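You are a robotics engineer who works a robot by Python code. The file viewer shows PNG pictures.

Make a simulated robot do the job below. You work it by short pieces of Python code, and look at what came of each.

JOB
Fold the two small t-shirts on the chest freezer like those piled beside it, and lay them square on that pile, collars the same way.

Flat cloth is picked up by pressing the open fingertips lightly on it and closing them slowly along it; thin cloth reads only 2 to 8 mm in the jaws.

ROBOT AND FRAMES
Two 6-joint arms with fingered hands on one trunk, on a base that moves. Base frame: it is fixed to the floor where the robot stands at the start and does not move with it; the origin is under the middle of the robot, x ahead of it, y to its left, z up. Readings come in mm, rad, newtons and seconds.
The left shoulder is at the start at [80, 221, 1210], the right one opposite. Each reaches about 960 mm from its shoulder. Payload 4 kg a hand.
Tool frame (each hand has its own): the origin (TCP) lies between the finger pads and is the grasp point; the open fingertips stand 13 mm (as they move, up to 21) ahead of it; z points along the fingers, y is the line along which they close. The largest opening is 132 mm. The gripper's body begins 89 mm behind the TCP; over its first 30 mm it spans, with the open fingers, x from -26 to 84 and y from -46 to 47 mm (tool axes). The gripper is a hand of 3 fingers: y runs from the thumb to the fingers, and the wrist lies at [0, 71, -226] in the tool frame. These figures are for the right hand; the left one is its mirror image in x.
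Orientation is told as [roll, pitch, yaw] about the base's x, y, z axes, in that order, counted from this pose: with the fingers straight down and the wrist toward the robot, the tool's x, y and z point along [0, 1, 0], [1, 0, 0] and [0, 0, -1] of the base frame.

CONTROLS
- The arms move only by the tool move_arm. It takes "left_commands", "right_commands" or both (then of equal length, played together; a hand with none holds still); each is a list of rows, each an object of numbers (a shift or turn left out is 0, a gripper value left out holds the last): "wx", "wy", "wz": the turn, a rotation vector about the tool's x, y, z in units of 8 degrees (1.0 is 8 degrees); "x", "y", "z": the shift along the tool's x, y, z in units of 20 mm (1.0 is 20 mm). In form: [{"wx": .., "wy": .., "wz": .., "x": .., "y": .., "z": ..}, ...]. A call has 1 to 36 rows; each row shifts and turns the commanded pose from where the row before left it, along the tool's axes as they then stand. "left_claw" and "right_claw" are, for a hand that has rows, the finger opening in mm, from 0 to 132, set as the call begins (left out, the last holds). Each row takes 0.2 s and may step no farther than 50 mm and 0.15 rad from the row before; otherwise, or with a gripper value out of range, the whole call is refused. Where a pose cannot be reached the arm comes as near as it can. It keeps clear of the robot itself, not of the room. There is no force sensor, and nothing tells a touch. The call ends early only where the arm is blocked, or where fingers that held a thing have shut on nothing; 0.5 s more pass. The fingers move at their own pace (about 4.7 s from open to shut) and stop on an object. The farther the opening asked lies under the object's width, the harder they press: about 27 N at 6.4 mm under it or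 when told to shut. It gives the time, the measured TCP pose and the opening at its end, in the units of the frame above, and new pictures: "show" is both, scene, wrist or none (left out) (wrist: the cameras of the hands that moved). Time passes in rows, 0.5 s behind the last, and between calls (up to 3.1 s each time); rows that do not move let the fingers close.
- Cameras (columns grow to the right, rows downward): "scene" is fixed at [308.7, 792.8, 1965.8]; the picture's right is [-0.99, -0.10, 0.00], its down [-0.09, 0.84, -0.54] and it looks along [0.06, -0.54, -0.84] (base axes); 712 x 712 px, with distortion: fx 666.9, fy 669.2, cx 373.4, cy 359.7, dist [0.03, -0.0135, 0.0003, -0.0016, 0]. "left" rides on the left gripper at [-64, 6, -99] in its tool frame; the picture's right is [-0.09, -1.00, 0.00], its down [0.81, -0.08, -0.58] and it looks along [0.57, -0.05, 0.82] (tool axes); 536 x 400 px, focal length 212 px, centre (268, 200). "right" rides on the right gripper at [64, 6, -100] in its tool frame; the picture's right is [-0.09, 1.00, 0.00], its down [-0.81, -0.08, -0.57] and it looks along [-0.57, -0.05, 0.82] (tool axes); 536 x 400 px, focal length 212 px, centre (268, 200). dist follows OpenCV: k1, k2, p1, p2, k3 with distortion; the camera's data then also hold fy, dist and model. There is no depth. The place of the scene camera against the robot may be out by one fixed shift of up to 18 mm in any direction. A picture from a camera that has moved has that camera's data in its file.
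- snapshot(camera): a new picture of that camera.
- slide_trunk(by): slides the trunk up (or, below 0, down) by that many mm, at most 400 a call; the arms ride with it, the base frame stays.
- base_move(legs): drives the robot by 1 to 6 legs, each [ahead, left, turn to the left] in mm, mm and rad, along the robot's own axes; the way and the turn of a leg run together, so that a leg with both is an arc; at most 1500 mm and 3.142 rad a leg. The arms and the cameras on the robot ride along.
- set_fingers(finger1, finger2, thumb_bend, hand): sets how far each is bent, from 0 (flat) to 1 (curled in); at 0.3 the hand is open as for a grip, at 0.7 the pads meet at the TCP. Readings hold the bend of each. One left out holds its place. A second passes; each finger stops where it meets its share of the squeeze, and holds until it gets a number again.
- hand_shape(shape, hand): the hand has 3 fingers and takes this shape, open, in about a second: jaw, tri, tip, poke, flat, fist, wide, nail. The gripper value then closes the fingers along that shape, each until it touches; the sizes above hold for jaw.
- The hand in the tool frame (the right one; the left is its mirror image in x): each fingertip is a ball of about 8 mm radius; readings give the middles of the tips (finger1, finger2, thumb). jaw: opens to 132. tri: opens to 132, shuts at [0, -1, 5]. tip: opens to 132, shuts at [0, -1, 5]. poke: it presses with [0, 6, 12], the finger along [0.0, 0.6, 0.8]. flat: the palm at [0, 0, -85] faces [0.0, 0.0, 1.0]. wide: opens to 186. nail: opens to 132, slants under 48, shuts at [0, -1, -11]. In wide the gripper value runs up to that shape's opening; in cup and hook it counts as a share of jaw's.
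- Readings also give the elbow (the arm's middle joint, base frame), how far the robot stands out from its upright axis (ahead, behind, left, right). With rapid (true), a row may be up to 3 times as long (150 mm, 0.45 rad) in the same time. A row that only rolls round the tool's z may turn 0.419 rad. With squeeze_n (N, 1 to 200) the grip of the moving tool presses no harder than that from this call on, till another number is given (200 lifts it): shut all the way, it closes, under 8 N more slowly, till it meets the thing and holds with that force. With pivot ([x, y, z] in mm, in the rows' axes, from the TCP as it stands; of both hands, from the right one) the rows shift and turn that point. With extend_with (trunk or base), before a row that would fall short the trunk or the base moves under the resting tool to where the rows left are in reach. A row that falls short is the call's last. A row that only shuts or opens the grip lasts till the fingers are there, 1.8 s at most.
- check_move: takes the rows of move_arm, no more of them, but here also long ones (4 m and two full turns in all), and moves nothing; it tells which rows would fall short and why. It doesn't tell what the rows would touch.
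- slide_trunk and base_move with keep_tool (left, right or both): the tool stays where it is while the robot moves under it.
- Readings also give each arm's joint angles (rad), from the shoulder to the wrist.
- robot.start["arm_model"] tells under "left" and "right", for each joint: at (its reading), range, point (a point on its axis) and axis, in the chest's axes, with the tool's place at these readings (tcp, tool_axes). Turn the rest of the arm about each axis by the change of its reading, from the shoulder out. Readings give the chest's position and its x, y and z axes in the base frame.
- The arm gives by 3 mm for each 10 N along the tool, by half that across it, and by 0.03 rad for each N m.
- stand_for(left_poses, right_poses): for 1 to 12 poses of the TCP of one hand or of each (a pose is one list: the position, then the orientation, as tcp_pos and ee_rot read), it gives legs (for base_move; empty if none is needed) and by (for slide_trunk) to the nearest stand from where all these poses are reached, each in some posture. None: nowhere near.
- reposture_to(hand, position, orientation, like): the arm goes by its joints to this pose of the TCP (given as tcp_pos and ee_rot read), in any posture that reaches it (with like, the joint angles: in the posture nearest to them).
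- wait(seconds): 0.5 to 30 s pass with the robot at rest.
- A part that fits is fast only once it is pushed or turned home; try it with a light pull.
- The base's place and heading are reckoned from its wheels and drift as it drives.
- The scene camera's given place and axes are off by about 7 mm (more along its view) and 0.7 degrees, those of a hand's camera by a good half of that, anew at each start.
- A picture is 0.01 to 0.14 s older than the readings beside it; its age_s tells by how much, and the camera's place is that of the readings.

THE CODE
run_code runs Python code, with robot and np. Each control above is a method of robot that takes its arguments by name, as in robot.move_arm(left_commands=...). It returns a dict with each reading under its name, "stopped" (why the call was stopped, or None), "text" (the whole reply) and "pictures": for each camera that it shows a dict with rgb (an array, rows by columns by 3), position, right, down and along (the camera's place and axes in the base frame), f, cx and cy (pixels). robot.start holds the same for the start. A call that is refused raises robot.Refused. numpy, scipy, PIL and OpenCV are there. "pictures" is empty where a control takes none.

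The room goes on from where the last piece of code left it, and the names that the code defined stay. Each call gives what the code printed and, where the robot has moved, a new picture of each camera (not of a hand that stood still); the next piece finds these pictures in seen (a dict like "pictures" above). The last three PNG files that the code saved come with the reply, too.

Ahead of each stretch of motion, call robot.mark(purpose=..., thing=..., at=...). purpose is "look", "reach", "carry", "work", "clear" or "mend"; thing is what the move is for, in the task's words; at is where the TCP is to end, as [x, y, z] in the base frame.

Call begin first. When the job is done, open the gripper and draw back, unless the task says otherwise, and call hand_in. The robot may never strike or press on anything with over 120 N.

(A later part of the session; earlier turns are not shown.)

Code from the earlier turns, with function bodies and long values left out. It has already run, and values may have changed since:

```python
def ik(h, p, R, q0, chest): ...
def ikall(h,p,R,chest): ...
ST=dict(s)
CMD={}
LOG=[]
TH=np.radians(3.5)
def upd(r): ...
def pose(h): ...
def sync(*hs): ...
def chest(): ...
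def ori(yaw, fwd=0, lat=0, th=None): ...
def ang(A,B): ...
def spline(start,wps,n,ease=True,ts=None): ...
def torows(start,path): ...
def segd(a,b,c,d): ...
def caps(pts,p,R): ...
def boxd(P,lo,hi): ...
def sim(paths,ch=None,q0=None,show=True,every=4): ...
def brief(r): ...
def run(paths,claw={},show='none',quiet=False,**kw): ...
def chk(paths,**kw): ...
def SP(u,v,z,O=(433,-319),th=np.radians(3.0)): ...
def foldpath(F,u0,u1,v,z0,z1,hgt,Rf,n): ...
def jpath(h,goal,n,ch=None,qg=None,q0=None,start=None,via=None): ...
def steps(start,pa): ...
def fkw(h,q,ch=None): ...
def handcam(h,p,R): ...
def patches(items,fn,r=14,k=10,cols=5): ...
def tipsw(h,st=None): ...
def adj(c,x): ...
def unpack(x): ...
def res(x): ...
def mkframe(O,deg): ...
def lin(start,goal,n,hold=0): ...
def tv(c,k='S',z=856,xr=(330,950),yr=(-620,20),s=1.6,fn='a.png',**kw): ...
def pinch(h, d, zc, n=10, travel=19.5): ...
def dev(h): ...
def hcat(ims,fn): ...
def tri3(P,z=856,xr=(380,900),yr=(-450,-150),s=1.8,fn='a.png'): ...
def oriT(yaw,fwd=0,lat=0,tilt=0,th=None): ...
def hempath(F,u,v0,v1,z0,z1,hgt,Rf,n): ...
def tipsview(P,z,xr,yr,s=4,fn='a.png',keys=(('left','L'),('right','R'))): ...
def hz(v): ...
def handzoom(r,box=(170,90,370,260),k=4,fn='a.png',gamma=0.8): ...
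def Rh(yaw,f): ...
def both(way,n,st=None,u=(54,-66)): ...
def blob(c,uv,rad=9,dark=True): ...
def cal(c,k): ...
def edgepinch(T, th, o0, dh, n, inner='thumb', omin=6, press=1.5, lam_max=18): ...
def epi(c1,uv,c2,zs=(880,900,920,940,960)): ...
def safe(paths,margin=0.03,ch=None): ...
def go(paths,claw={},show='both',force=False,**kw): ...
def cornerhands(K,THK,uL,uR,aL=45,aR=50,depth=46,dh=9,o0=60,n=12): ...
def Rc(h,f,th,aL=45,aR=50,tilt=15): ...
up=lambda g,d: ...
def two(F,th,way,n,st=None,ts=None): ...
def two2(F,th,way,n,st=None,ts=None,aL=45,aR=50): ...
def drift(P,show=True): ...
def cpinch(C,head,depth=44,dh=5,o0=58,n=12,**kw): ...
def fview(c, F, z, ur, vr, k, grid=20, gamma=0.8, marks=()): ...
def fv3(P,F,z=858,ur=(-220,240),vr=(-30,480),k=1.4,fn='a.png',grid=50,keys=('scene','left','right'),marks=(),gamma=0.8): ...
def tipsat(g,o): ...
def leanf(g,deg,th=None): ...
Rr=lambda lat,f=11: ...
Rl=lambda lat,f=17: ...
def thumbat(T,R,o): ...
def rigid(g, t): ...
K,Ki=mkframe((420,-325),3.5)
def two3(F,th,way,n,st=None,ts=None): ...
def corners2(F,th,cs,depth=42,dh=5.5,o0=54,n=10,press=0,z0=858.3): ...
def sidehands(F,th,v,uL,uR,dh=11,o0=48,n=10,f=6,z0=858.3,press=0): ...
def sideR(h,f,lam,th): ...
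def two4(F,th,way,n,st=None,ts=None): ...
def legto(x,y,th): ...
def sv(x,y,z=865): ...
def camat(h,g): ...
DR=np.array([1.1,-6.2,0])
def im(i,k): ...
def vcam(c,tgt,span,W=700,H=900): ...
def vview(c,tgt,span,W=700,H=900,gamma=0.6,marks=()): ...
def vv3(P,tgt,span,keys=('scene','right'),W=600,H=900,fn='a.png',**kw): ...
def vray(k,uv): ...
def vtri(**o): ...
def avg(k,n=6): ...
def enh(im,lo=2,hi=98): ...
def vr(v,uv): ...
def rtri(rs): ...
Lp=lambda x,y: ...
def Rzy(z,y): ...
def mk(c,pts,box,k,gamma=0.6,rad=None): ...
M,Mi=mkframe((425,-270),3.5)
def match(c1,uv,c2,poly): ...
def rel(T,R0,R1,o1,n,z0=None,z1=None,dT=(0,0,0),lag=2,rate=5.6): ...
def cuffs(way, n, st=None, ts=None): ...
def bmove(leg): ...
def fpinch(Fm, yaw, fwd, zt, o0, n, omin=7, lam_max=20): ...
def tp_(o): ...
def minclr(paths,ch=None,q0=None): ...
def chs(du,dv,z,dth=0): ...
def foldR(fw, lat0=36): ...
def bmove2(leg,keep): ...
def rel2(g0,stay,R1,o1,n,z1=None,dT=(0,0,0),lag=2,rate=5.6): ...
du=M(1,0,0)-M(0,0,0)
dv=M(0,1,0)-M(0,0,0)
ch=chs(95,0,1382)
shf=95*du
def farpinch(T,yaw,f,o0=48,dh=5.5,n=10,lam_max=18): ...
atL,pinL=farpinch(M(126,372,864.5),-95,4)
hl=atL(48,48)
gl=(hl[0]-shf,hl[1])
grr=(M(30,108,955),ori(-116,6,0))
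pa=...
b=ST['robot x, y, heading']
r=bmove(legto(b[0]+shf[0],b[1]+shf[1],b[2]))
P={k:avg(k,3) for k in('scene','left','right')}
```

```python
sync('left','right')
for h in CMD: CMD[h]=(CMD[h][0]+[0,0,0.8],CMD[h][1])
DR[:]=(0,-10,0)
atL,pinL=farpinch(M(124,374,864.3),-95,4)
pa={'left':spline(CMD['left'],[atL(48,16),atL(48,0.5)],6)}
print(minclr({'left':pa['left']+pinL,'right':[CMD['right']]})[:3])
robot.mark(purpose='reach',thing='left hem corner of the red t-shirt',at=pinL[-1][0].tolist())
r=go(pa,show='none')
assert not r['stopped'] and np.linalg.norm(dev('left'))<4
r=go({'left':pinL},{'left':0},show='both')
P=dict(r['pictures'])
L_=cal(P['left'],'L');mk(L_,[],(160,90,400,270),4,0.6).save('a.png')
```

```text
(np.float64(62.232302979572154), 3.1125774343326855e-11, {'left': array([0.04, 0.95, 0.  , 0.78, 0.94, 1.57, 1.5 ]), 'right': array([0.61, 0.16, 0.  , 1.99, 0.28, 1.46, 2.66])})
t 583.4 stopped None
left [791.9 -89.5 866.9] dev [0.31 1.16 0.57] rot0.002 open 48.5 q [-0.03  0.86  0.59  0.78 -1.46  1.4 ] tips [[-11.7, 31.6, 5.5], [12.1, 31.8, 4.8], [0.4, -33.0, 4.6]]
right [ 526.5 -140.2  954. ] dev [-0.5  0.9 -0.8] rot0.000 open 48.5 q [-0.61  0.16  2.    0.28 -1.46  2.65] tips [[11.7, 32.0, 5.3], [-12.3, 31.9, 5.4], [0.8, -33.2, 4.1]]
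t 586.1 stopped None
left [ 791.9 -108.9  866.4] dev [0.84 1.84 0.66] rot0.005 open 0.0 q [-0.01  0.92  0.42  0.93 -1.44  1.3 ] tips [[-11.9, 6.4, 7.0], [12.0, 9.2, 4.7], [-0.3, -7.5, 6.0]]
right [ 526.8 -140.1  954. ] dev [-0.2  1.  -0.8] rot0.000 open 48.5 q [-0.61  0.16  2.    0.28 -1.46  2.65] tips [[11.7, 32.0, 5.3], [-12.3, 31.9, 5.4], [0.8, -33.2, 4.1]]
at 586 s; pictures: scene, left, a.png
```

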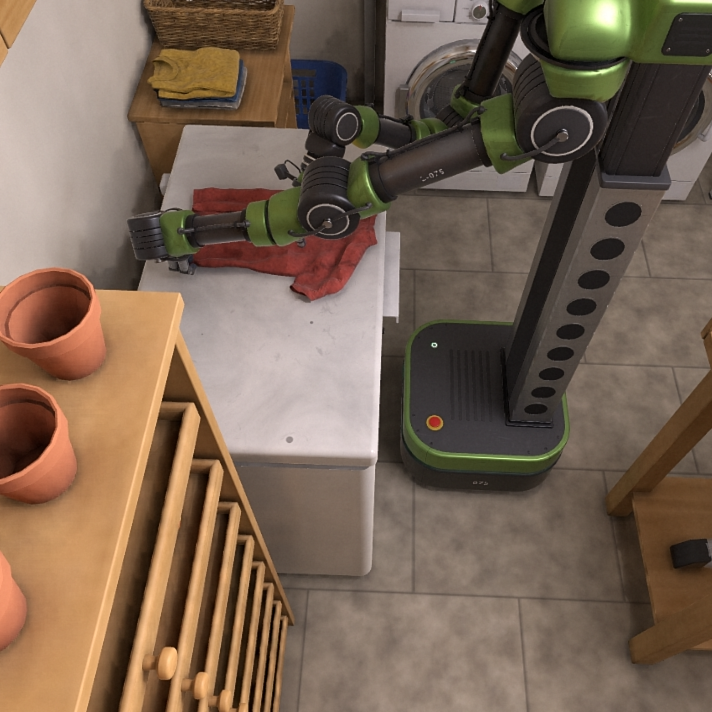

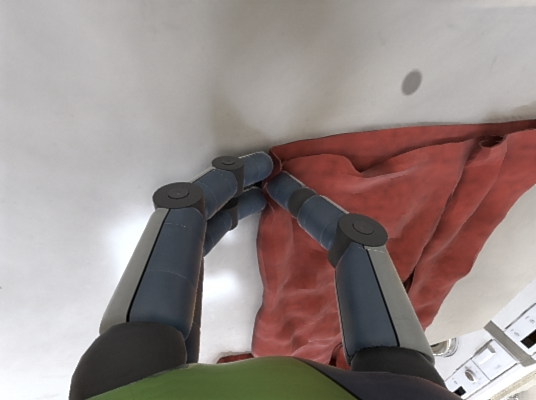

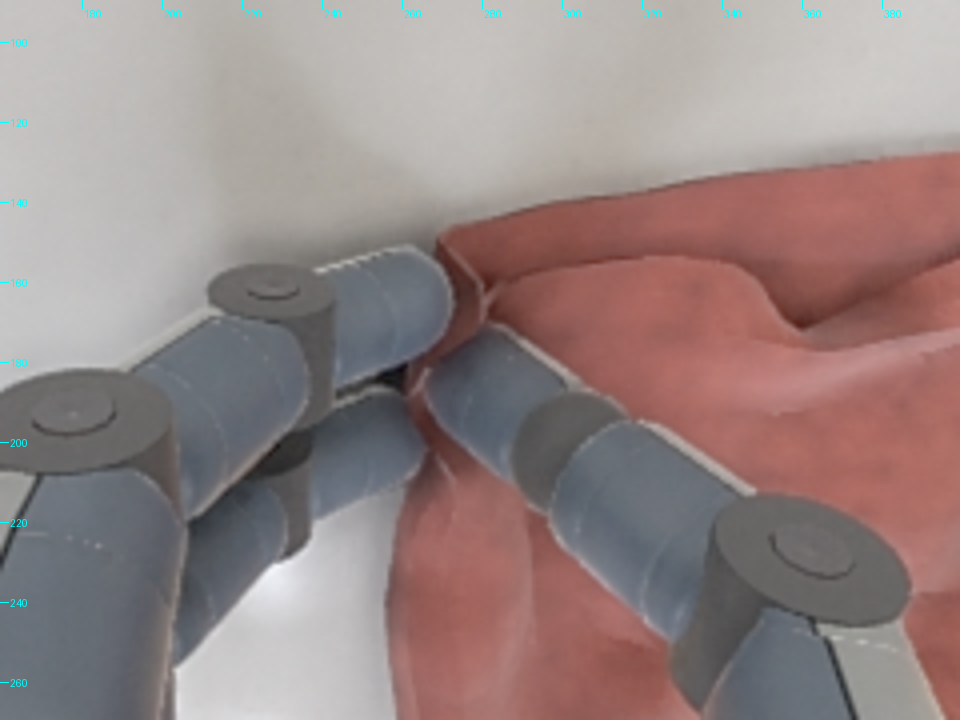

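```python
at,pin=edgepinch(M(198,97,864),TH-np.radians(119),48,5.5,10,inner='fingers',omin=7,press=0,lam_max=16)
gl1=(M(134,374,880),ori(82,17,-34))
pa={'left':spline(CMD['left'],[gl1],8)+[gl1]*2,'right':spline(CMD['right'],[(M(185,108,945),ori(-118,5,-2)),at(48,45)],10)}
sim(pa,every=3);ok=safe(pa)
full={'left':pa['left']+[gl1]*12,'right':pa['right']+[at(48,20),at(48,0)]+pin}
print(ok,minclr(full)[:3]);chk(full)
```

```text
0 | l [ 791 -111  867] q[-0.01  0.9   0.43  0.97 -1.43  1.27] e0 dq0.04 freezer75 | r [ 526 -133  955] q[-0.62  0.17  1.98  0.27 -1.45  2.67] e0 dq0.02 freezer156  self66 
 3 | l [ 791 -112  873] q[ 0.03  0.76  0.66  1.12 -1.46  1.23] e0 dq0.06 freezer74 | r [522 -97 950] q[-0.7   0.23  1.89  0.2  -1.42  2.75] e0 dq0.04 freezer154  self33 
 6 | l [ 790 -113  879] q[ 0.07  0.68  0.74  1.28 -1.45  1.13] e0 dq0.05 freezer70 | r [522 -59 934] q[-0.75  0.32  1.73  0.17 -1.4   2.82] e0 dq0.07 freezer146  self3 !!
 7 | l [ 790 -113  880] q[ 0.08  0.67  0.74  1.31 -1.45  1.1 ] e0 dq0.03 freezer69 | r [522 -49 925] q[-0.76  0.34  1.66  0.17 -1.39  2.83] e0 dq0.06 freezer137  self-2 !!
 8 | l [ 790 -113  880] q[ 0.08  0.67  0.74  1.31 -1.45  1.1 ] e0 dq0.00 freezer69 | r [523 -42 917] q[-0.76  0.37  1.61  0.18 -1.38  2.84] e0 dq0.05 freezer129  self-6 !!
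 9 | l [ 790 -113  880] q[ 0.08  0.67  0.74  1.31 -1.45  1.1 ] e0 dq0.00 freezer69 | r [524 -37 911] q[-0.77  0.38  1.57  0.18 -1.37  2.85] e0 dq0.04 freezer123  self-9 !!
True (np.float64(-9.001468190727934), 4.269923435717366e-11, {'left': array([0.08, 0.9 , 0.  , 0.74, 1.31, 1.46, 1.27]), 'right': array([0.78, 0.4 , 0.  , 1.98, 0.27, 1.45, 2.85])})
right hand would fall short: row 8, 9, 10 (row 8: the arm would meet the other arm; short by 8.0 mm and 0.017 rad; the last pose is in reach with the trunk moved by 50.0 mm; with extend_with the robot looks for a place from which the rows are in reach)
left fingertips at the last pose, as now bent (base frame): [[804.0, -110.0, 875.0], [781.0, -110.0, 868.0], [791.0, -122.0, 879.0]]
right fingertips at the last pose, as now bent (base frame): [[512.0, -88.0, 868.0], [491.0, -78.0, 868.0], [529.0, -26.0, 854.0]]
at 586 s; pictures: scene
```

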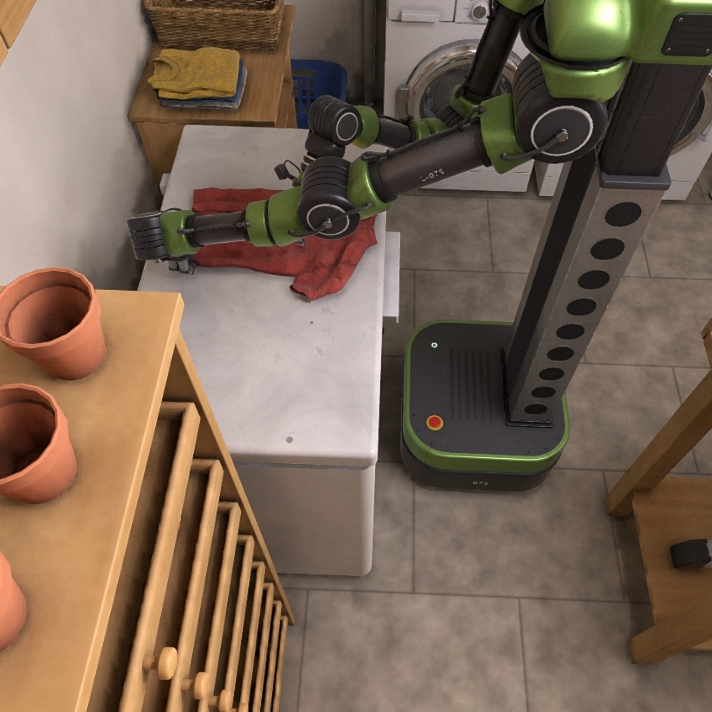

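```python
for f,lat,yaw,z in((17,-40,82,882),(14,-40,82,882),(16,-44,82,884),(12,-38,82,882),(16,-42,70,890),(16,-42,95,890)):
    g=(M(136,374,z),ori(yaw,f,lat))
    s,e,qm,q=minclr({'left':[g],'right':[at(48,38),at(48,20),at(48,0)]+pin})
    s1=minclr({'left':[g],'right':[at(48,38)]})[0];s2=minclr({'left':[g],'right':[at(48,0)]+pin})[0]
    print(f,lat,yaw,'hover %.0f pinch %.0f e%.1f'%(s1,s2,e),q['left'])
```

```text
17 -40 82 hover 4 pinch 14 e0.0 [ 0.1   0.71  0.    0.62  1.41 -1.48  1.02]
14 -40 82 hover 14 pinch 17 e0.0 [ 0.1   0.79  0.    0.47  1.4  -1.51  0.99]
16 -44 82 hover 15 pinch 21 e0.0 [ 0.12  0.78  0.    0.44  1.48 -1.52  0.93]
12 -38 82 hover 14 pinch 17 e0.0 [ 0.1   0.83  0.    0.42  1.36 -1.52  1.  ]
16 -42 70 hover 17 pinch 19 e0.0 [ 0.11  0.83  0.    0.4   1.36 -1.6   0.78]
16 -42 95 hover -0 pinch 11 e0.0 [ 0.11  0.65  0.    0.72  1.5  -1.38  1.24]
at 586 s; pictures: none, as the robot has not moved
```

```python
gl1=(M(135,374,884),ori(79,14.5,-42))
pa={'left':spline(CMD['left'],[gl1],8)+[gl1]*3,'right':spline(CMD['right'],[(M(180,108,932),ori(-118,5,-1)),at(48,38)],11)}
ok=safe(pa);full={'left':pa['left']+[gl1]*12,'right':pa['right']+[at(48,20),at(48,0)]+pin}
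print(ok,minclr(full)[:3])
t=robot.check_move(**{h+'_commands':torows(CMD[h],p_) for h,p_ in full.items()})['text'];print(t[:300])
if ok and t.startswith('every'):
    robot.mark(purpose='reach',thing='left sleeve of the red t-shirt',at=at(48,0)[0].tolist())
    r=go(pa,show='both');P=r['pictures']
    R_=cal(P['right'],'R');hcat([mk(R_,tipsat(at(48,0),48),(120,40,420,280),3,0.6,8),fview(R_,M,862,(80,300),(-20,220),3,20,0.7,marks=tipsat(at(48,0),48))],'a.png')
```

```text
True (np.float64(17.24315801516505), 1.1132471770947984e-11, {'left': array([0.11, 0.92, 0.  , 0.52, 1.42, 1.54, 1.25]), 'right': array([0.78, 0.4 , 0.  , 1.98, 0.27, 1.45, 2.85])})
every row is in reach
left fingertips at the last pose, as now bent (base frame): [[804.0, -110.0, 878.0], [781.0, -110.0, 871.0], [790.0, -121.0, 884.0]]
right fingertips at the last pose, as now bent (base frame): [[513.0, -88.0, 868.0], [491.0, -78.0, 868.0], [529.0, -26.0, 854.0]]
t 589.7 stopped None
left [ 789.3 -111.4  883.6] dev [-0.76  1.02 -0.4 ] rot0.004 open 0.0 q [ 0.11  0.79  0.47  1.42 -1.55  0.94] tips [[-12.2, 3.3, 6.8], [12.4, 5.4, 3.9], [-0.2, -5.0, 5.5]]
right [523.6 -35.7 903.9] dev [-0.26  1.12 -0.53] rot0.004 open 48.5 q [-0.77  0.38  1.56  0.18 -1.35  2.85] tips [[11.7, 32.0, 5.3], [-12.3, 31.9, 5.4], [0.8, -33.2, 4.1]]
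at 590 s; pictures: scene, right, left, a.png
```

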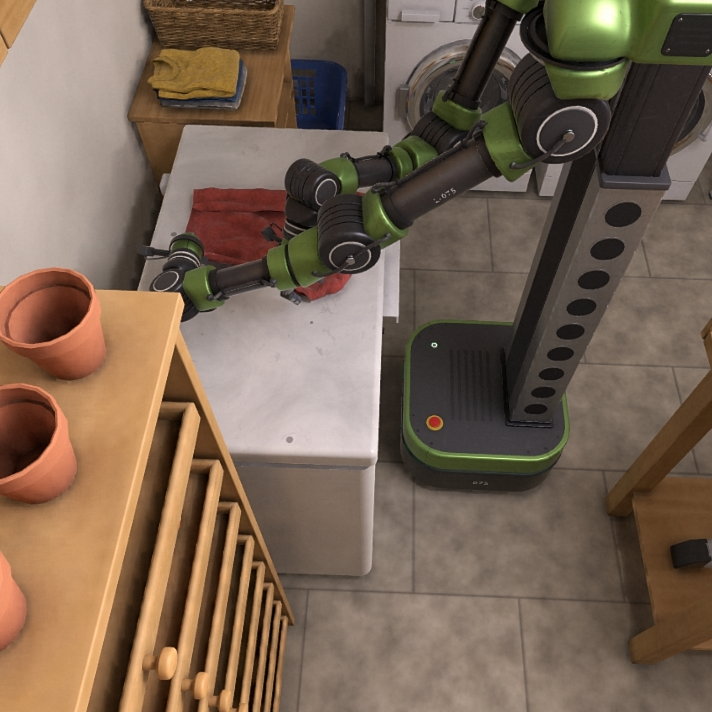

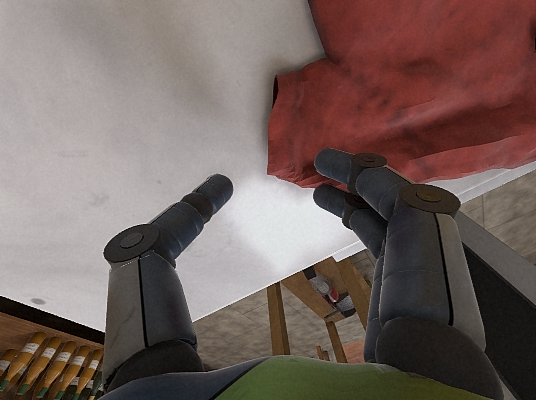

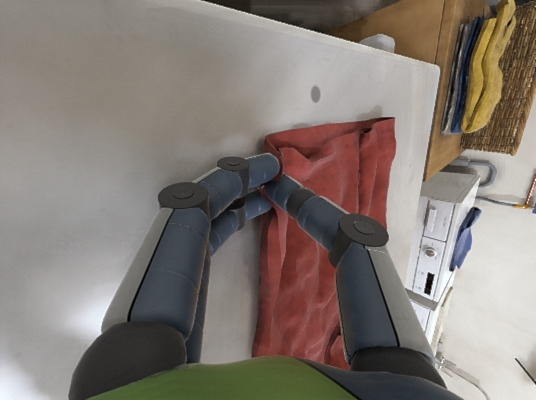

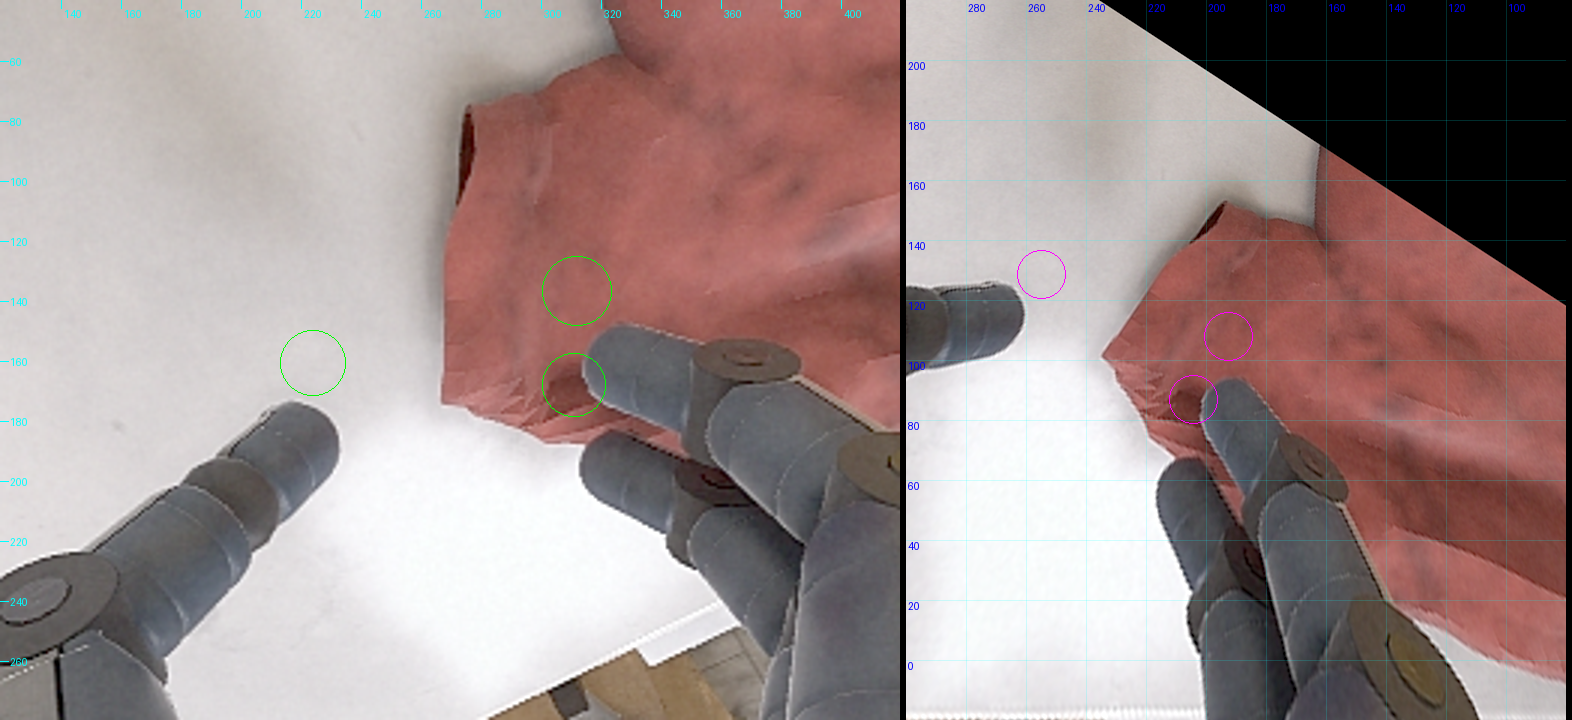

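```python
at,pin=edgepinch(M(197,100,865.2),TH-np.radians(119),48,6.8,10,inner='fingers',omin=7,press=0,lam_max=16)
pa={'right':spline(CMD['right'],[at(48,14),at(48,0.5)],5)}
print(minclr({'right':pa['right']+pin,'left':[CMD['left']]})[:3])
t=robot.check_move(right_commands=torows(CMD['right'],pa['right']+pin))['text'];print(t[:200])
assert t.startswith('every')
r=go(pa,show='none')
assert not r['stopped'] and np.linalg.norm(dev('right'))<4
r=go({'right':pin},{'right':0},show='both')
P=dict(r['pictures'])
R_=cal(P['right'],'R');mk(R_,[],(160,50,420,270),3.5,0.6).save('a.png')
```

```text
(np.float64(10.920858327303094), 3.2534258524441483e-11, {'left': array([0.11, 0.83, 0.  , 0.38, 1.42, 1.54, 0.89]), 'right': array([0.78, 0.43, 0.  , 1.54, 0.18, 1.41, 2.85])})
every row is in reach
right fingertips at the last pose, as now bent (base frame): [[516.0, -89.0, 870.0], [494.0, -78.0, 870.0], [532.0, -27.0, 853.0]]
t 591.1 stopped None
left [ 789.2 -111.5  883.5] dev [-0.86  0.92 -0.5 ] rot0.005 open 0.0 q [ 0.11  0.79  0.47  1.42 -1.55  0.94] tips [[-12.2, 3.3, 6.8], [12.4, 5.4, 3.9], [-0.2, -5.0, 5.5]]
right [527.3 -35.7 868.4] dev [0.36 1.9  0.93] rot0.005 open 48.5 q [-0.77  0.38  1.46  0.18 -1.27  2.83] tips [[11.7, 32.0, 5.3], [-12.3, 31.9, 5.4], [0.8, -33.2, 4.1]]
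t 593.6 stopped None
left [ 789.1 -111.5  883.6] dev [-0.96  0.92 -0.4 ] rot0.005 open 0.0 q [ 0.11  0.79  0.47  1.42 -1.55  0.94] tips [[-12.2, 3.3, 6.8], [12.4, 5.4, 3.9], [-0.2, -5.0, 5.5]]
right [518.7 -53.7 867.4] dev [0.33 1.86 0.51] rot0.004 open 0.0 q [-0.78  0.43  1.39  0.12 -1.41  2.85] tips [[11.8, 5.6, 5.3], [-12.0, 4.6, 5.8], [0.6, -7.4, 4.7]]
at 594 s; pictures: scene, right, a.png
```

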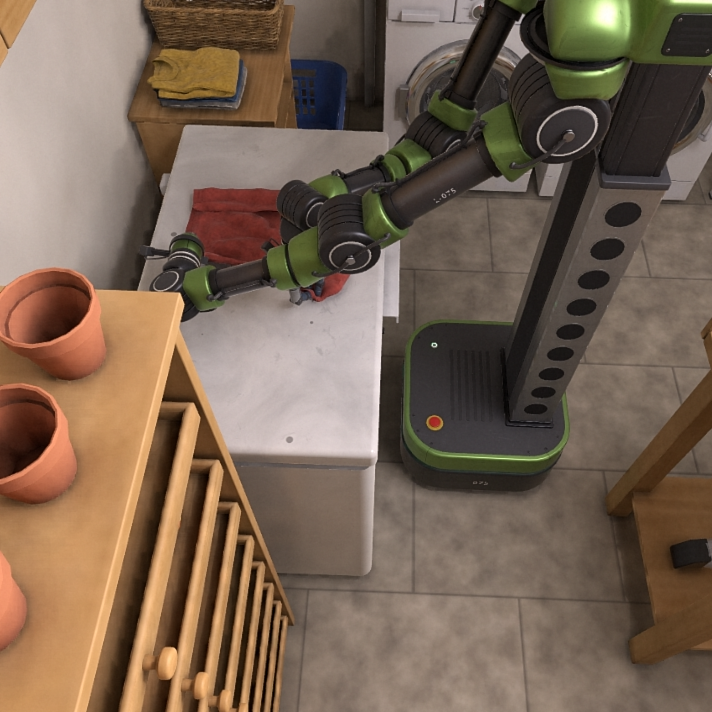

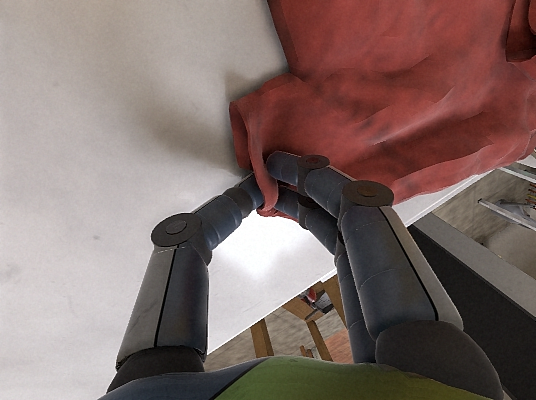

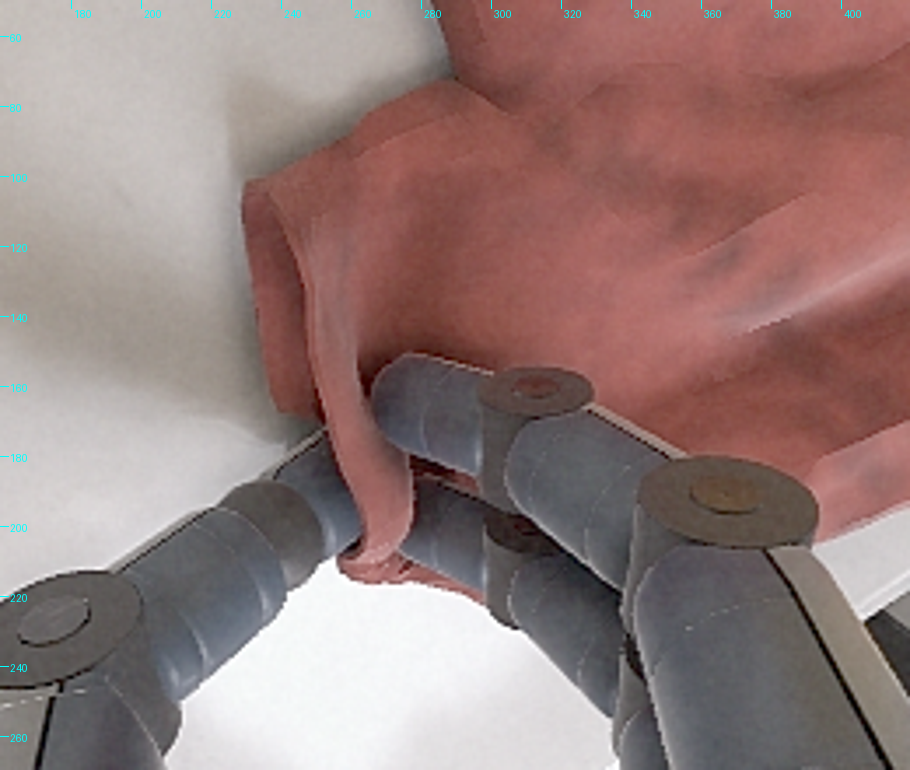

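```python
Rw=[(M(182,103,898),ori(-114,4,-10)),(M(138,103,942),ori(-106,6,-2)),(M(82,102,958),ori(-97,8,9)),(M(28,101,942),ori(-84,10,19)),(M(-14,101,907),ori(-70,12,26))]
Lw=[(M(131,375,891),ori(80,15,-38)),(M(117,376,902),ori(83,16,-25)),(M(96,377,907),ori(87,17,-5)),(M(76,378,901),ori(90,18,13)),(M(62,378,886),ori(90,19,25))]
ts=[.16,.37,.59,.8,1]
pa={'left':spline(CMD['left'],Lw,22,ts=ts),'right':spline(CMD['right'],Rw,22,ts=ts)}
sim(pa,every=4);ok=safe(pa)
t=robot.check_move(**{h+'_commands':torows(CMD[h],p_) for h,p_ in pa.items()})['text'];print(ok,t[:200])
if ok and t.startswith('every'):
    robot.mark(purpose='work',thing='left side of the red t-shirt',at=Rw[-1][0].tolist())
    r=go(pa,show='both')
    P=r['pictures'];print(drift(P))
    fv3(P,M,z=862,ur=(-200,240),vr=(-80,460),k=1.35,fn='a.png')
```

```text
0 | l [ 790 -113  885] q[ 0.1   0.81  0.44  1.41 -1.54  0.93] e0 dq0.04 freezer67 | r [518 -59 872] q[-0.78  0.4   1.43  0.12 -1.41  2.83] e0 dq0.05 freezer80  self16 
 4 | l [ 791 -117  892] q[ 0.08  0.72  0.66  1.35 -1.5   1.07] e0 dq0.07 freezer78 | r [517 -85 901] q[-0.76  0.27  1.71  0.13 -1.4   2.7 ] e0 dq0.07 freezer111  self32 
 8 | l [ 793 -131  902] q[-0.    0.64  0.95  1.11 -1.43  1.33] e0 dq0.07 freezer101 | r [ 520 -129  944] q[-0.62  0.18  1.94  0.36 -1.5   2.5 ] e0 dq0.07 freezer155  self48 
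12 | l [ 796 -154  907] q[-0.16  0.64  1.08  0.7  -1.37  1.57] e0 dq0.10 freezer114 | r [ 522 -189  958] q[-0.38  0.06  2.08  0.71 -1.54  2.21] e0 dq0.09 freezer167  self70 
16 | l [ 798 -173  900] q[-0.3   0.69  1.    0.37 -1.32  1.71] e0 dq0.07 freezer103 | r [ 524 -242  939] q[-0.14 -0.02  2.05  1.01 -1.65  1.81] e0 dq0.09 freezer143  self93 
20 | l [ 798 -184  888] q[-0.37  0.74  0.87  0.2  -1.27  1.75] e0 dq0.03 freezer86 | r [ 526 -273  913] q[-0.01 -0.04  1.96  1.13 -1.77  1.51] e0 dq0.06 freezer112  self116 
21 | l [ 799 -185  886] q[-0.38  0.76  0.85  0.17 -1.26  1.76] e0 dq0.03 freezer82 | r [ 527 -278  907] q[ 0.01 -0.04  1.94  1.15 -1.79  1.46] e0 dq0.05 freezer106  self120 
True every row is in reach
left fingertips at the last pose, as now bent (base frame): [[811.0, -179.0, 886.0], [788.0, -176.0, 880.0], [800.0, -186.0, 879.0]]
right fingertips at the last pose, as now ben
t 599.7 stopped None
left [ 798.8 -184.3  885.8] dev [ 0.29  0.74 -0.2 ] rot0.003 open 0.0 q [-0.38  0.74  0.88  0.17 -1.27  1.76] tips [[-11.3, 4.2, 4.7], [12.4, 5.4, 3.9], [-0.2, -5.0, 5.5]]
right [ 527.8 -277.   905.3] dev [ 1.13  0.81 -1.7 ] rot0.002 open 0.0 q [ 0.   -0.04  1.94  1.15 -1.78  1.46] tips [[11.5, 0.4, 5.5], [-12.8, 3.2, 5.4], [-0.4, -3.4, 2.1]]
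left 0 [ -4.7  -16.17]
right 4 [ 3.59 -8.01]
[ -0.56 -12.09   0.  ]
at 600 s; pictures: scene, right, left, a.png
```

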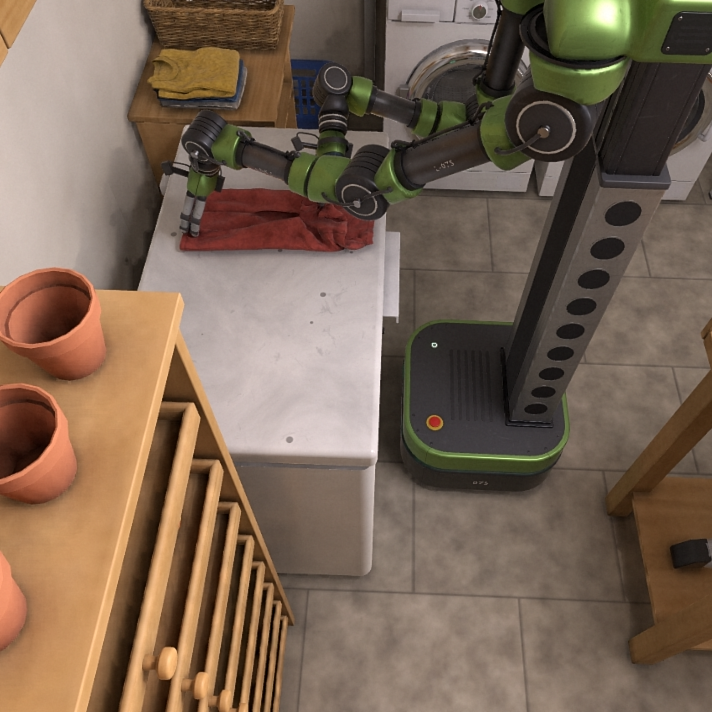

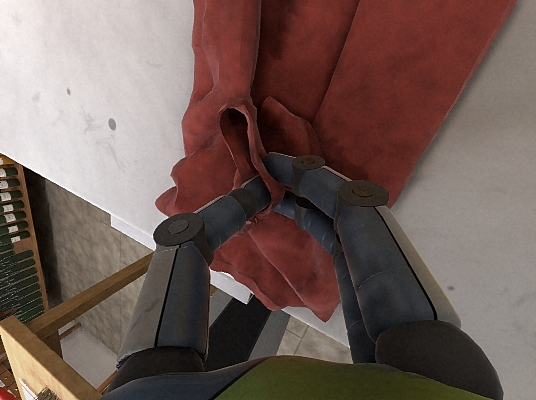

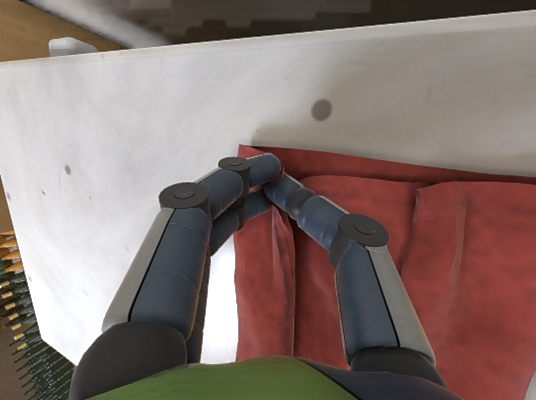

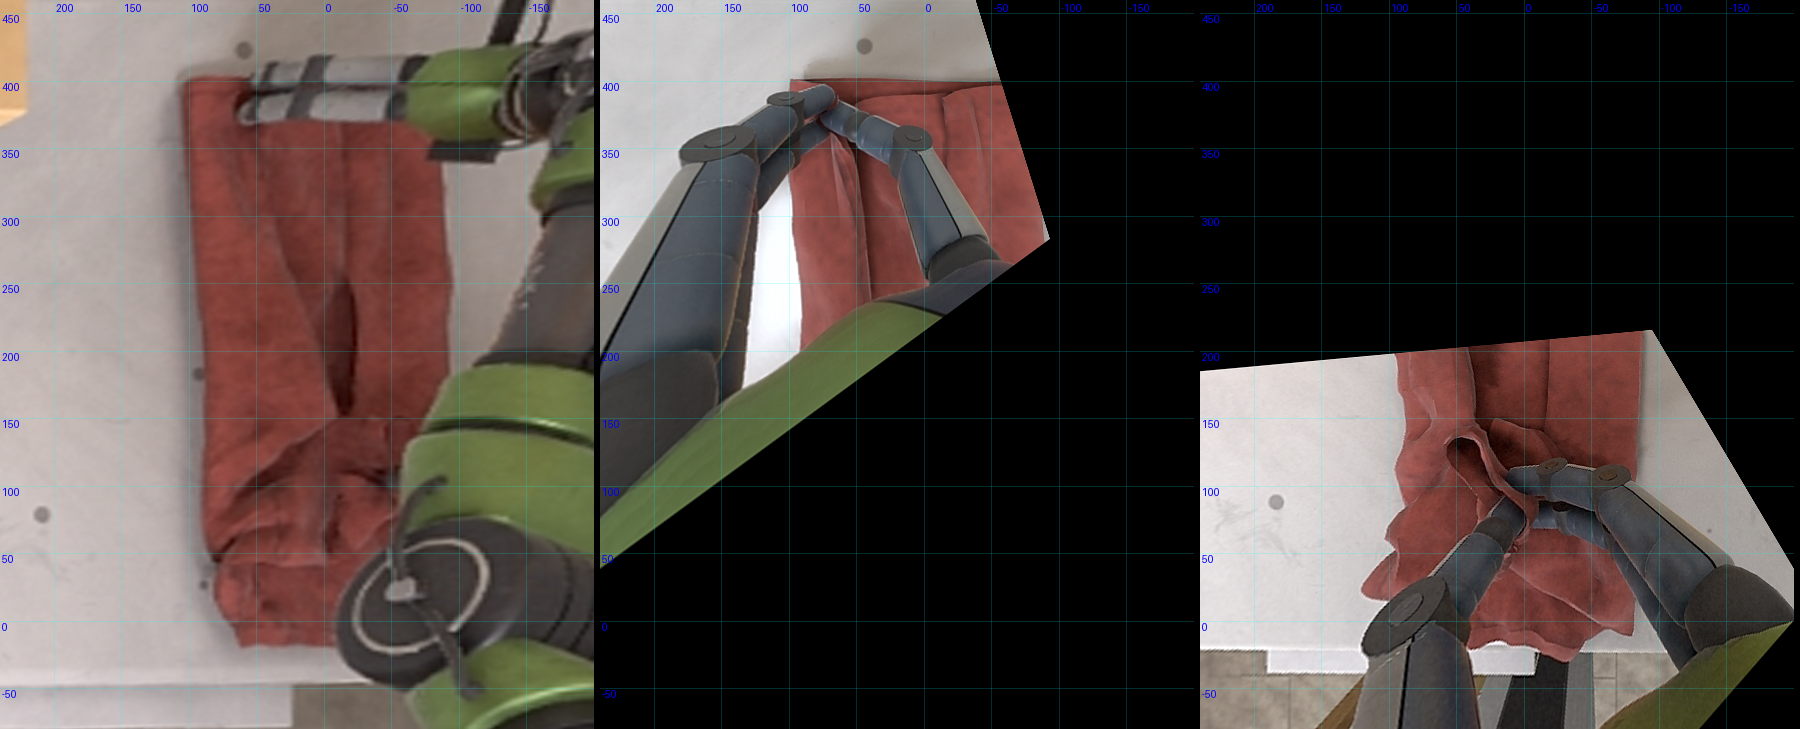

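```python
a=spline(CMD['left'],[(M(48,378,880),ori(90,19,27))],3)
b=spline(CMD['right'],[(M(-19,100,896),ori(-65,12,27))],3)
a+=rel2(a[-1],'fingers',ori(90,18,3),32,8,z1=876,dT=-4*du,lag=0)
b+=rel2(b[-1],'thumb',ori(-70,11,3),34,8,z1=886,dT=-6*du,lag=0)
for g,o in((a[-1],32),(b[-1],34)): print([(Mi(t).round(),t[2].round()) for t in tipsat(g,o)])
a+=spline(a[-1],[(a[-1][0]-4*du+[0,0,20],ori(90,19,3)),(a[-1][0]-12*dv+10*du+[0,0,45],ori(90,19,2))],5)
b+=spline(b[-1],[(b[-1][0]-4*du+[0,0,22],ori(-72,13,3)),(b[-1][0]+4*dv+[0,0,58],ori(-80,13,0))],5)
pa={'left':a,'right':b}
sim(pa,every=5);ok=safe(pa);print(ok)
if ok:
    robot.mark(purpose='work',thing='left side of the red t-shirt',at=b[2][0].tolist())
    r=go({h:v[:3] for h,v in pa.items()},show='none')
    robot.mark(purpose='clear',thing='left side of the red t-shirt',at=b[-1][0].tolist())
    a=a[:3]+rel2(a[2],'fingers',ori(90,18,3),32,8,z1=876,dT=-4*du,lag=2)+a[11:]
    b=b[:3]+rel2(b[2],'thumb',ori(-70,11,3),34,8,z1=886,dT=-6*du,lag=2)+b[11:]
    r=go({'left':a[3:],'right':b[3:]},{'left':32,'right':34},show='both')
    P=r['pictures'];print(drift(P))
    fv3(P,M,z=865,ur=(-200,240),vr=(-80,460),k=1.35,fn='a.png')
```

```text
[(array([ 51., 368.]), np.float64(872.0)), (array([ 50., 391.]), np.float64(880.0)), (array([  2., 379.]), np.float64(874.0))]
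[(array([-62., 127.]), np.float64(888.0)), (array([-70., 105.]), np.float64(883.0)), (array([-19.,  99.]), np.float64(886.0))]
 0 | l [ 799 -189  884] q[-0.39  0.76  0.82  0.16 -1.25  1.76] e0 dq0.06 freezer80 | r [ 526 -279  904] q[ 0.01 -0.04  1.93  1.15 -1.8   1.43] e0 dq0.03 freezer102  self119 
 5 | l [ 800 -210  877] q[-0.37  0.76  0.82  0.29 -1.2   1.74] e0 dq0.05 freezer78 | r [ 531 -294  890] q[-0.03 -0.02  1.93  1.   -1.84  1.42] e0 dq0.05 freezer94  self126 
10 | l [ 801 -221  879] q[-0.3   0.7   0.91  0.57 -1.18  1.66] e0 dq0.06 freezer86 | r [ 534 -306  890] q[-0.14  0.01  1.98  0.75 -1.87  1.56] e0 dq0.05 freezer100  self132 
15 | l [ 788 -211  924] q[-0.29  0.63  1.16  0.56 -1.32  1.73] e0 dq0.05 freezer130 | r [ 538 -306  948] q[-0.17  0.04  2.13  0.7  -1.88  1.79] e0 dq0.04 freezer158  self115 
True
t 600.8 stopped None
left [ 799.6 -197.8  879.4] dev [ 0.24  1.21 -0.6 ] rot0.002 open 0.0 q [-0.41  0.79  0.78  0.13 -1.23  1.78] tips [[-11.3, 4.2, 4.7], [12.4, 5.4, 3.9], [-0.2, -5.0, 5.5]]
right [ 526.9 -281.5  894.8] dev [ 0.93  1.36 -1.2 ] rot0.007 open 0.0 q [ 0.02 -0.04  1.9   1.15 -1.83  1.36] tips [[11.5, 0.4, 5.5], [-12.8, 3.2, 5.4], [-0.4, -3.4, 2.1]]
t 604.0 stopped None
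left [ 788.2 -209.7  923.9] dev [ 0.02  1.63 -0.59] rot0.005 open 31.8 q [-0.29  0.63  1.17  0.56 -1.33  1.74] tips [[-12.5, 23.3, 5.0], [12.4, 24.3, 5.2], [0.2, -25.0, 4.1]]
right [ 538.  -304.4  947.7] dev [ 0.24  1.57 -0.63] rot0.001 open 35.1 q [-0.17  0.04  2.13  0.7  -1.88  1.79] tips [[12.1, 24.2, 4.8], [-11.8, 25.1, 5.7], [-0.5, -26.0, 3.8]]
left 0 [-8.58 -7.2 ]
right 4 [ 3.41 -6.97]
[-2.59 -7.09  0.  ]
at 604 s; pictures: scene, right, left, a.png
```

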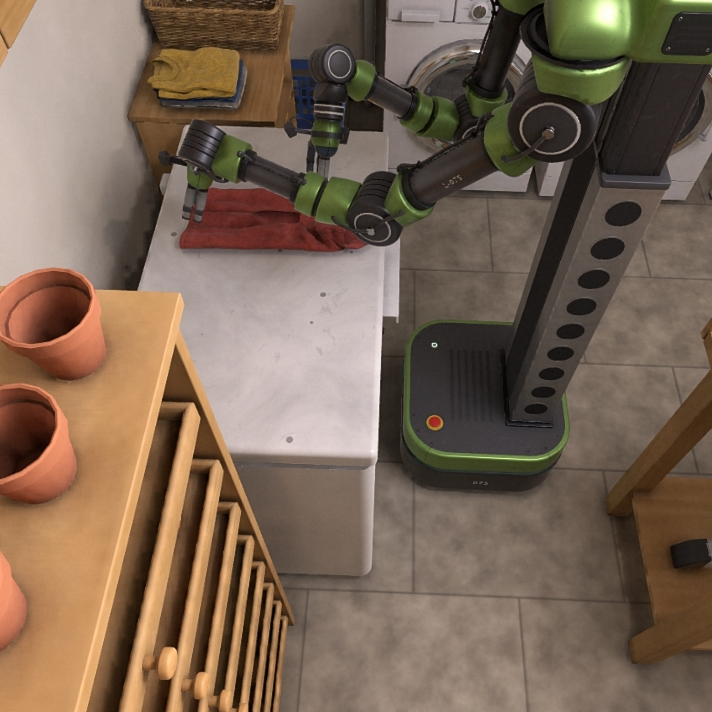

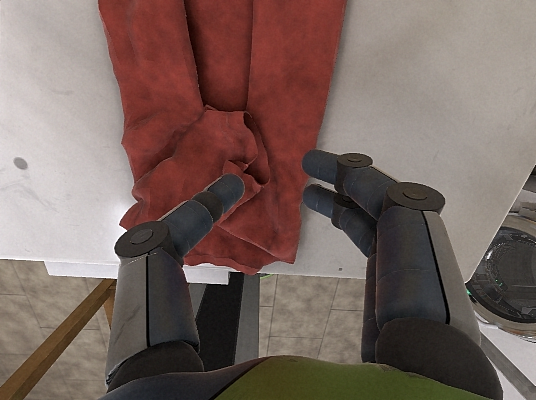

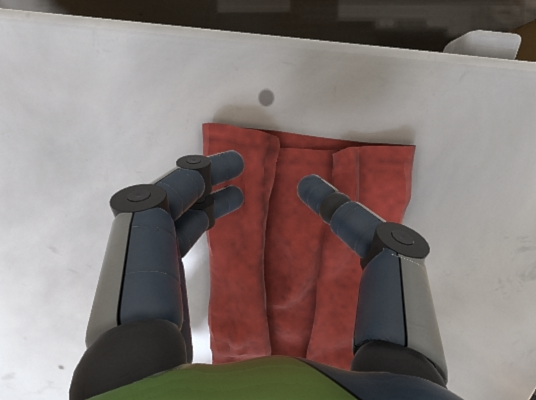

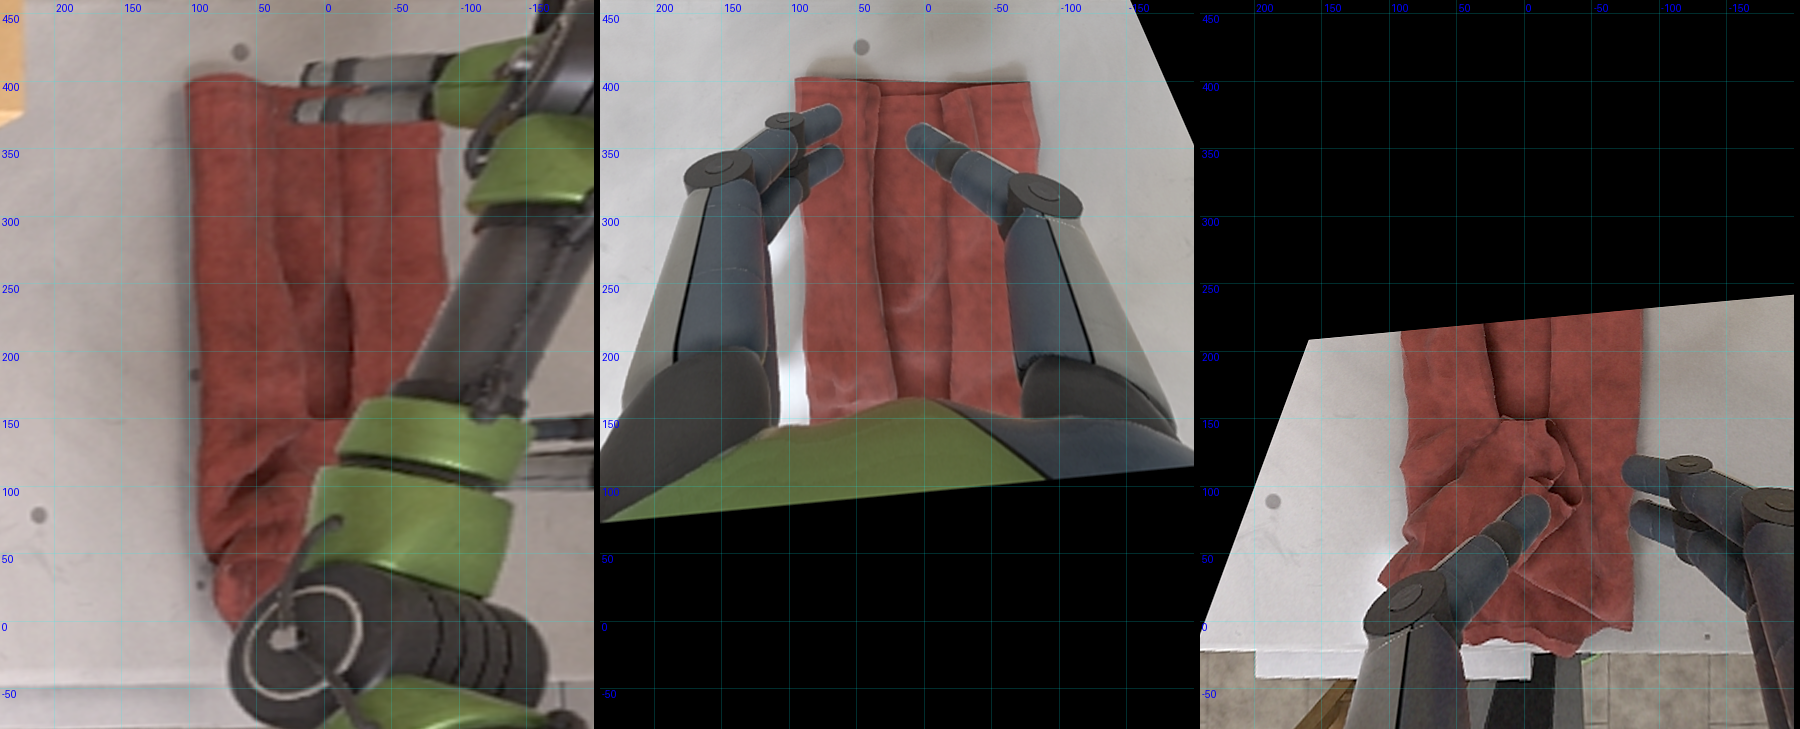

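```python
print('K',K(0,0,0),K(0,1,0)-K(0,0,0),chest(),Mi(np.array(chest()[:2])))
for r_ in LOG[::-1]:
    pass
# bases used earlier
bs=[];
for r_ in LOG:
    b_=tuple(np.round(r_.get('robot x, y, heading',[0,0,0]),2))
    if not bs or np.linalg.norm(np.array(b_[:2])-bs[-1][1][:2])>8: bs.append((r_.get('time'),np.array(b_)))
print(bs[-12:])
N,Ni=mkframe(M(5,-20,0)[:2],3.5)
def halfway(Ln):
    s=Ln/445
    w=[(58,42,900,3,14,47),(58,75,960,8,14,47),(58,135,1010,10,14,46),(58,205,1030,6,14,42),(58,255,1024,3,14,40),(58,300,995,-6,14,36),(58,338,950,-16,14,32),(58,358,908,-22,14,30),(58,370,903,-20,12,30),(58,392,901,-6,4,30),(58,418,897,1,2,30),(58,440,903,6,5,30),(58,473,875,10,5,30)]
    return [(0,a,v*s,z,f,t,aa) for a,v,z,f,t,aa in w]
cs=corners2(N,TH,{'left':(88,8,47),'right':(-88,8,49)},depth=43)
c0=np.array(chest());bu,bv=Mi(c0[:2])
for back in(0,20,40):
  for z in(1382,1340):
    ch=chs(5-bu,-back,z)
    pa={h:[cs[h][0](54,30),cs[h][0](54,0)]+cs[h][1] for h in cs}
    q0={'left':[0,0,0,2,0.7,-1.5,2.3],'right':[0,0,0,2,0.7,-1.5,2.3]}
    s,e,qm,q=minclr(pa,ch=ch,q0=q0)
    pb=two3(N,TH,halfway(420),40,st={h:pa[h][-1] for h in pa})
    s2,e2,qm2,_=minclr(pb,ch=ch,q0=q)
    print(back,z,'pinch %.0f e%.0f'%(s,e),qm['left'][[3,5,6]],'fold %.0f e%.0f'%(s2,e2),qm2['left'][[3,5,6]])
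```

```text
K [ 420. -325.    0.] [1.   0.06 0.  ] (66.7, -237.1, 1382.2, 0.051) [  54.71 -355.62]
[(3.1, array([-3.2, -1.1, -0. ])), (8.3, array([  53.5 , -307.1 ,    0.06])), (104.5, array([  95.7 , -757.7 ,    0.06])), (173.9, array([  40.7 , -348.5 ,    0.05])), (204.2, array([-219.9 , -359.5 ,    0.05])), (223.4, array([  49.4 , -308.2 ,    0.06])), (388.0, array([ 114.7 , -733.  ,    0.09])), (410.5, array([  49.8 , -269.2 ,    0.05])), (533.7, array([ -29.9 , -271.2 ,    0.05])), (536.6, array([  50.8 , -262.6 ,    0.05])), (560.6, array([  71.2 , -330.1 ,    0.05])), (581.6, array([  63.  , -236.8 ,    0.05]))]
0 1382 pinch 68 e0 [2.35 1.26 2.67] fold 25 e0 [2.43 1.39 2.87]
0 1340 pinch 68 e0 [2.45 1.39 2.72] fold 25 e0 [2.51 1.5  2.91]
20 1382 pinch 68 e0 [2.31 1.28 2.65] fold 25 e0 [2.38 1.37 2.85]
20 1340 pinch 68 e0 [2.41 1.42 2.7 ] fold 25 e0 [2.46 1.48 2.89]
40 1382 pinch 68 e0 [2.27 1.3  2.63] fold 25 e0 [2.33 1.36 2.83]
40 1340 pinch 68 e0 [2.36 1.43 2.69] fold 25 e0 [2.41 1.47 2.87]
at 604 s; pictures: none, as the robot has not moved
```

```python
for back in(10,25,40):
    d=-((5-bu)*du-back*dv)
    pa={h:[cs[h][0](54,60),cs[h][0](54,0)]+cs[h][1][::3]+[cs[h][1][-1]] for h in cs}
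    pb=two3(N,TH,halfway(420),14,st={h:pa[h][-1] for h in pa})
    pre={'left':[(M(150,200,960),ori(110,10,0))],'right':[(M(-40,60,960),ori(-110,10,0))]}
    full={h:pre[h]+[(p+d,R) for p,R in pa[h]+pb[h]] for h in pa}
    t=robot.check_move(**{h+'_commands':torows(CMD[h],p_) for h,p_ in full.items()})['text'];print(back,t[:t.find('left fingertips')])
```

```text
10 every row is in reach

25 every row is in reach

40 every row is in reach
at 604 s; pictures: scene
```

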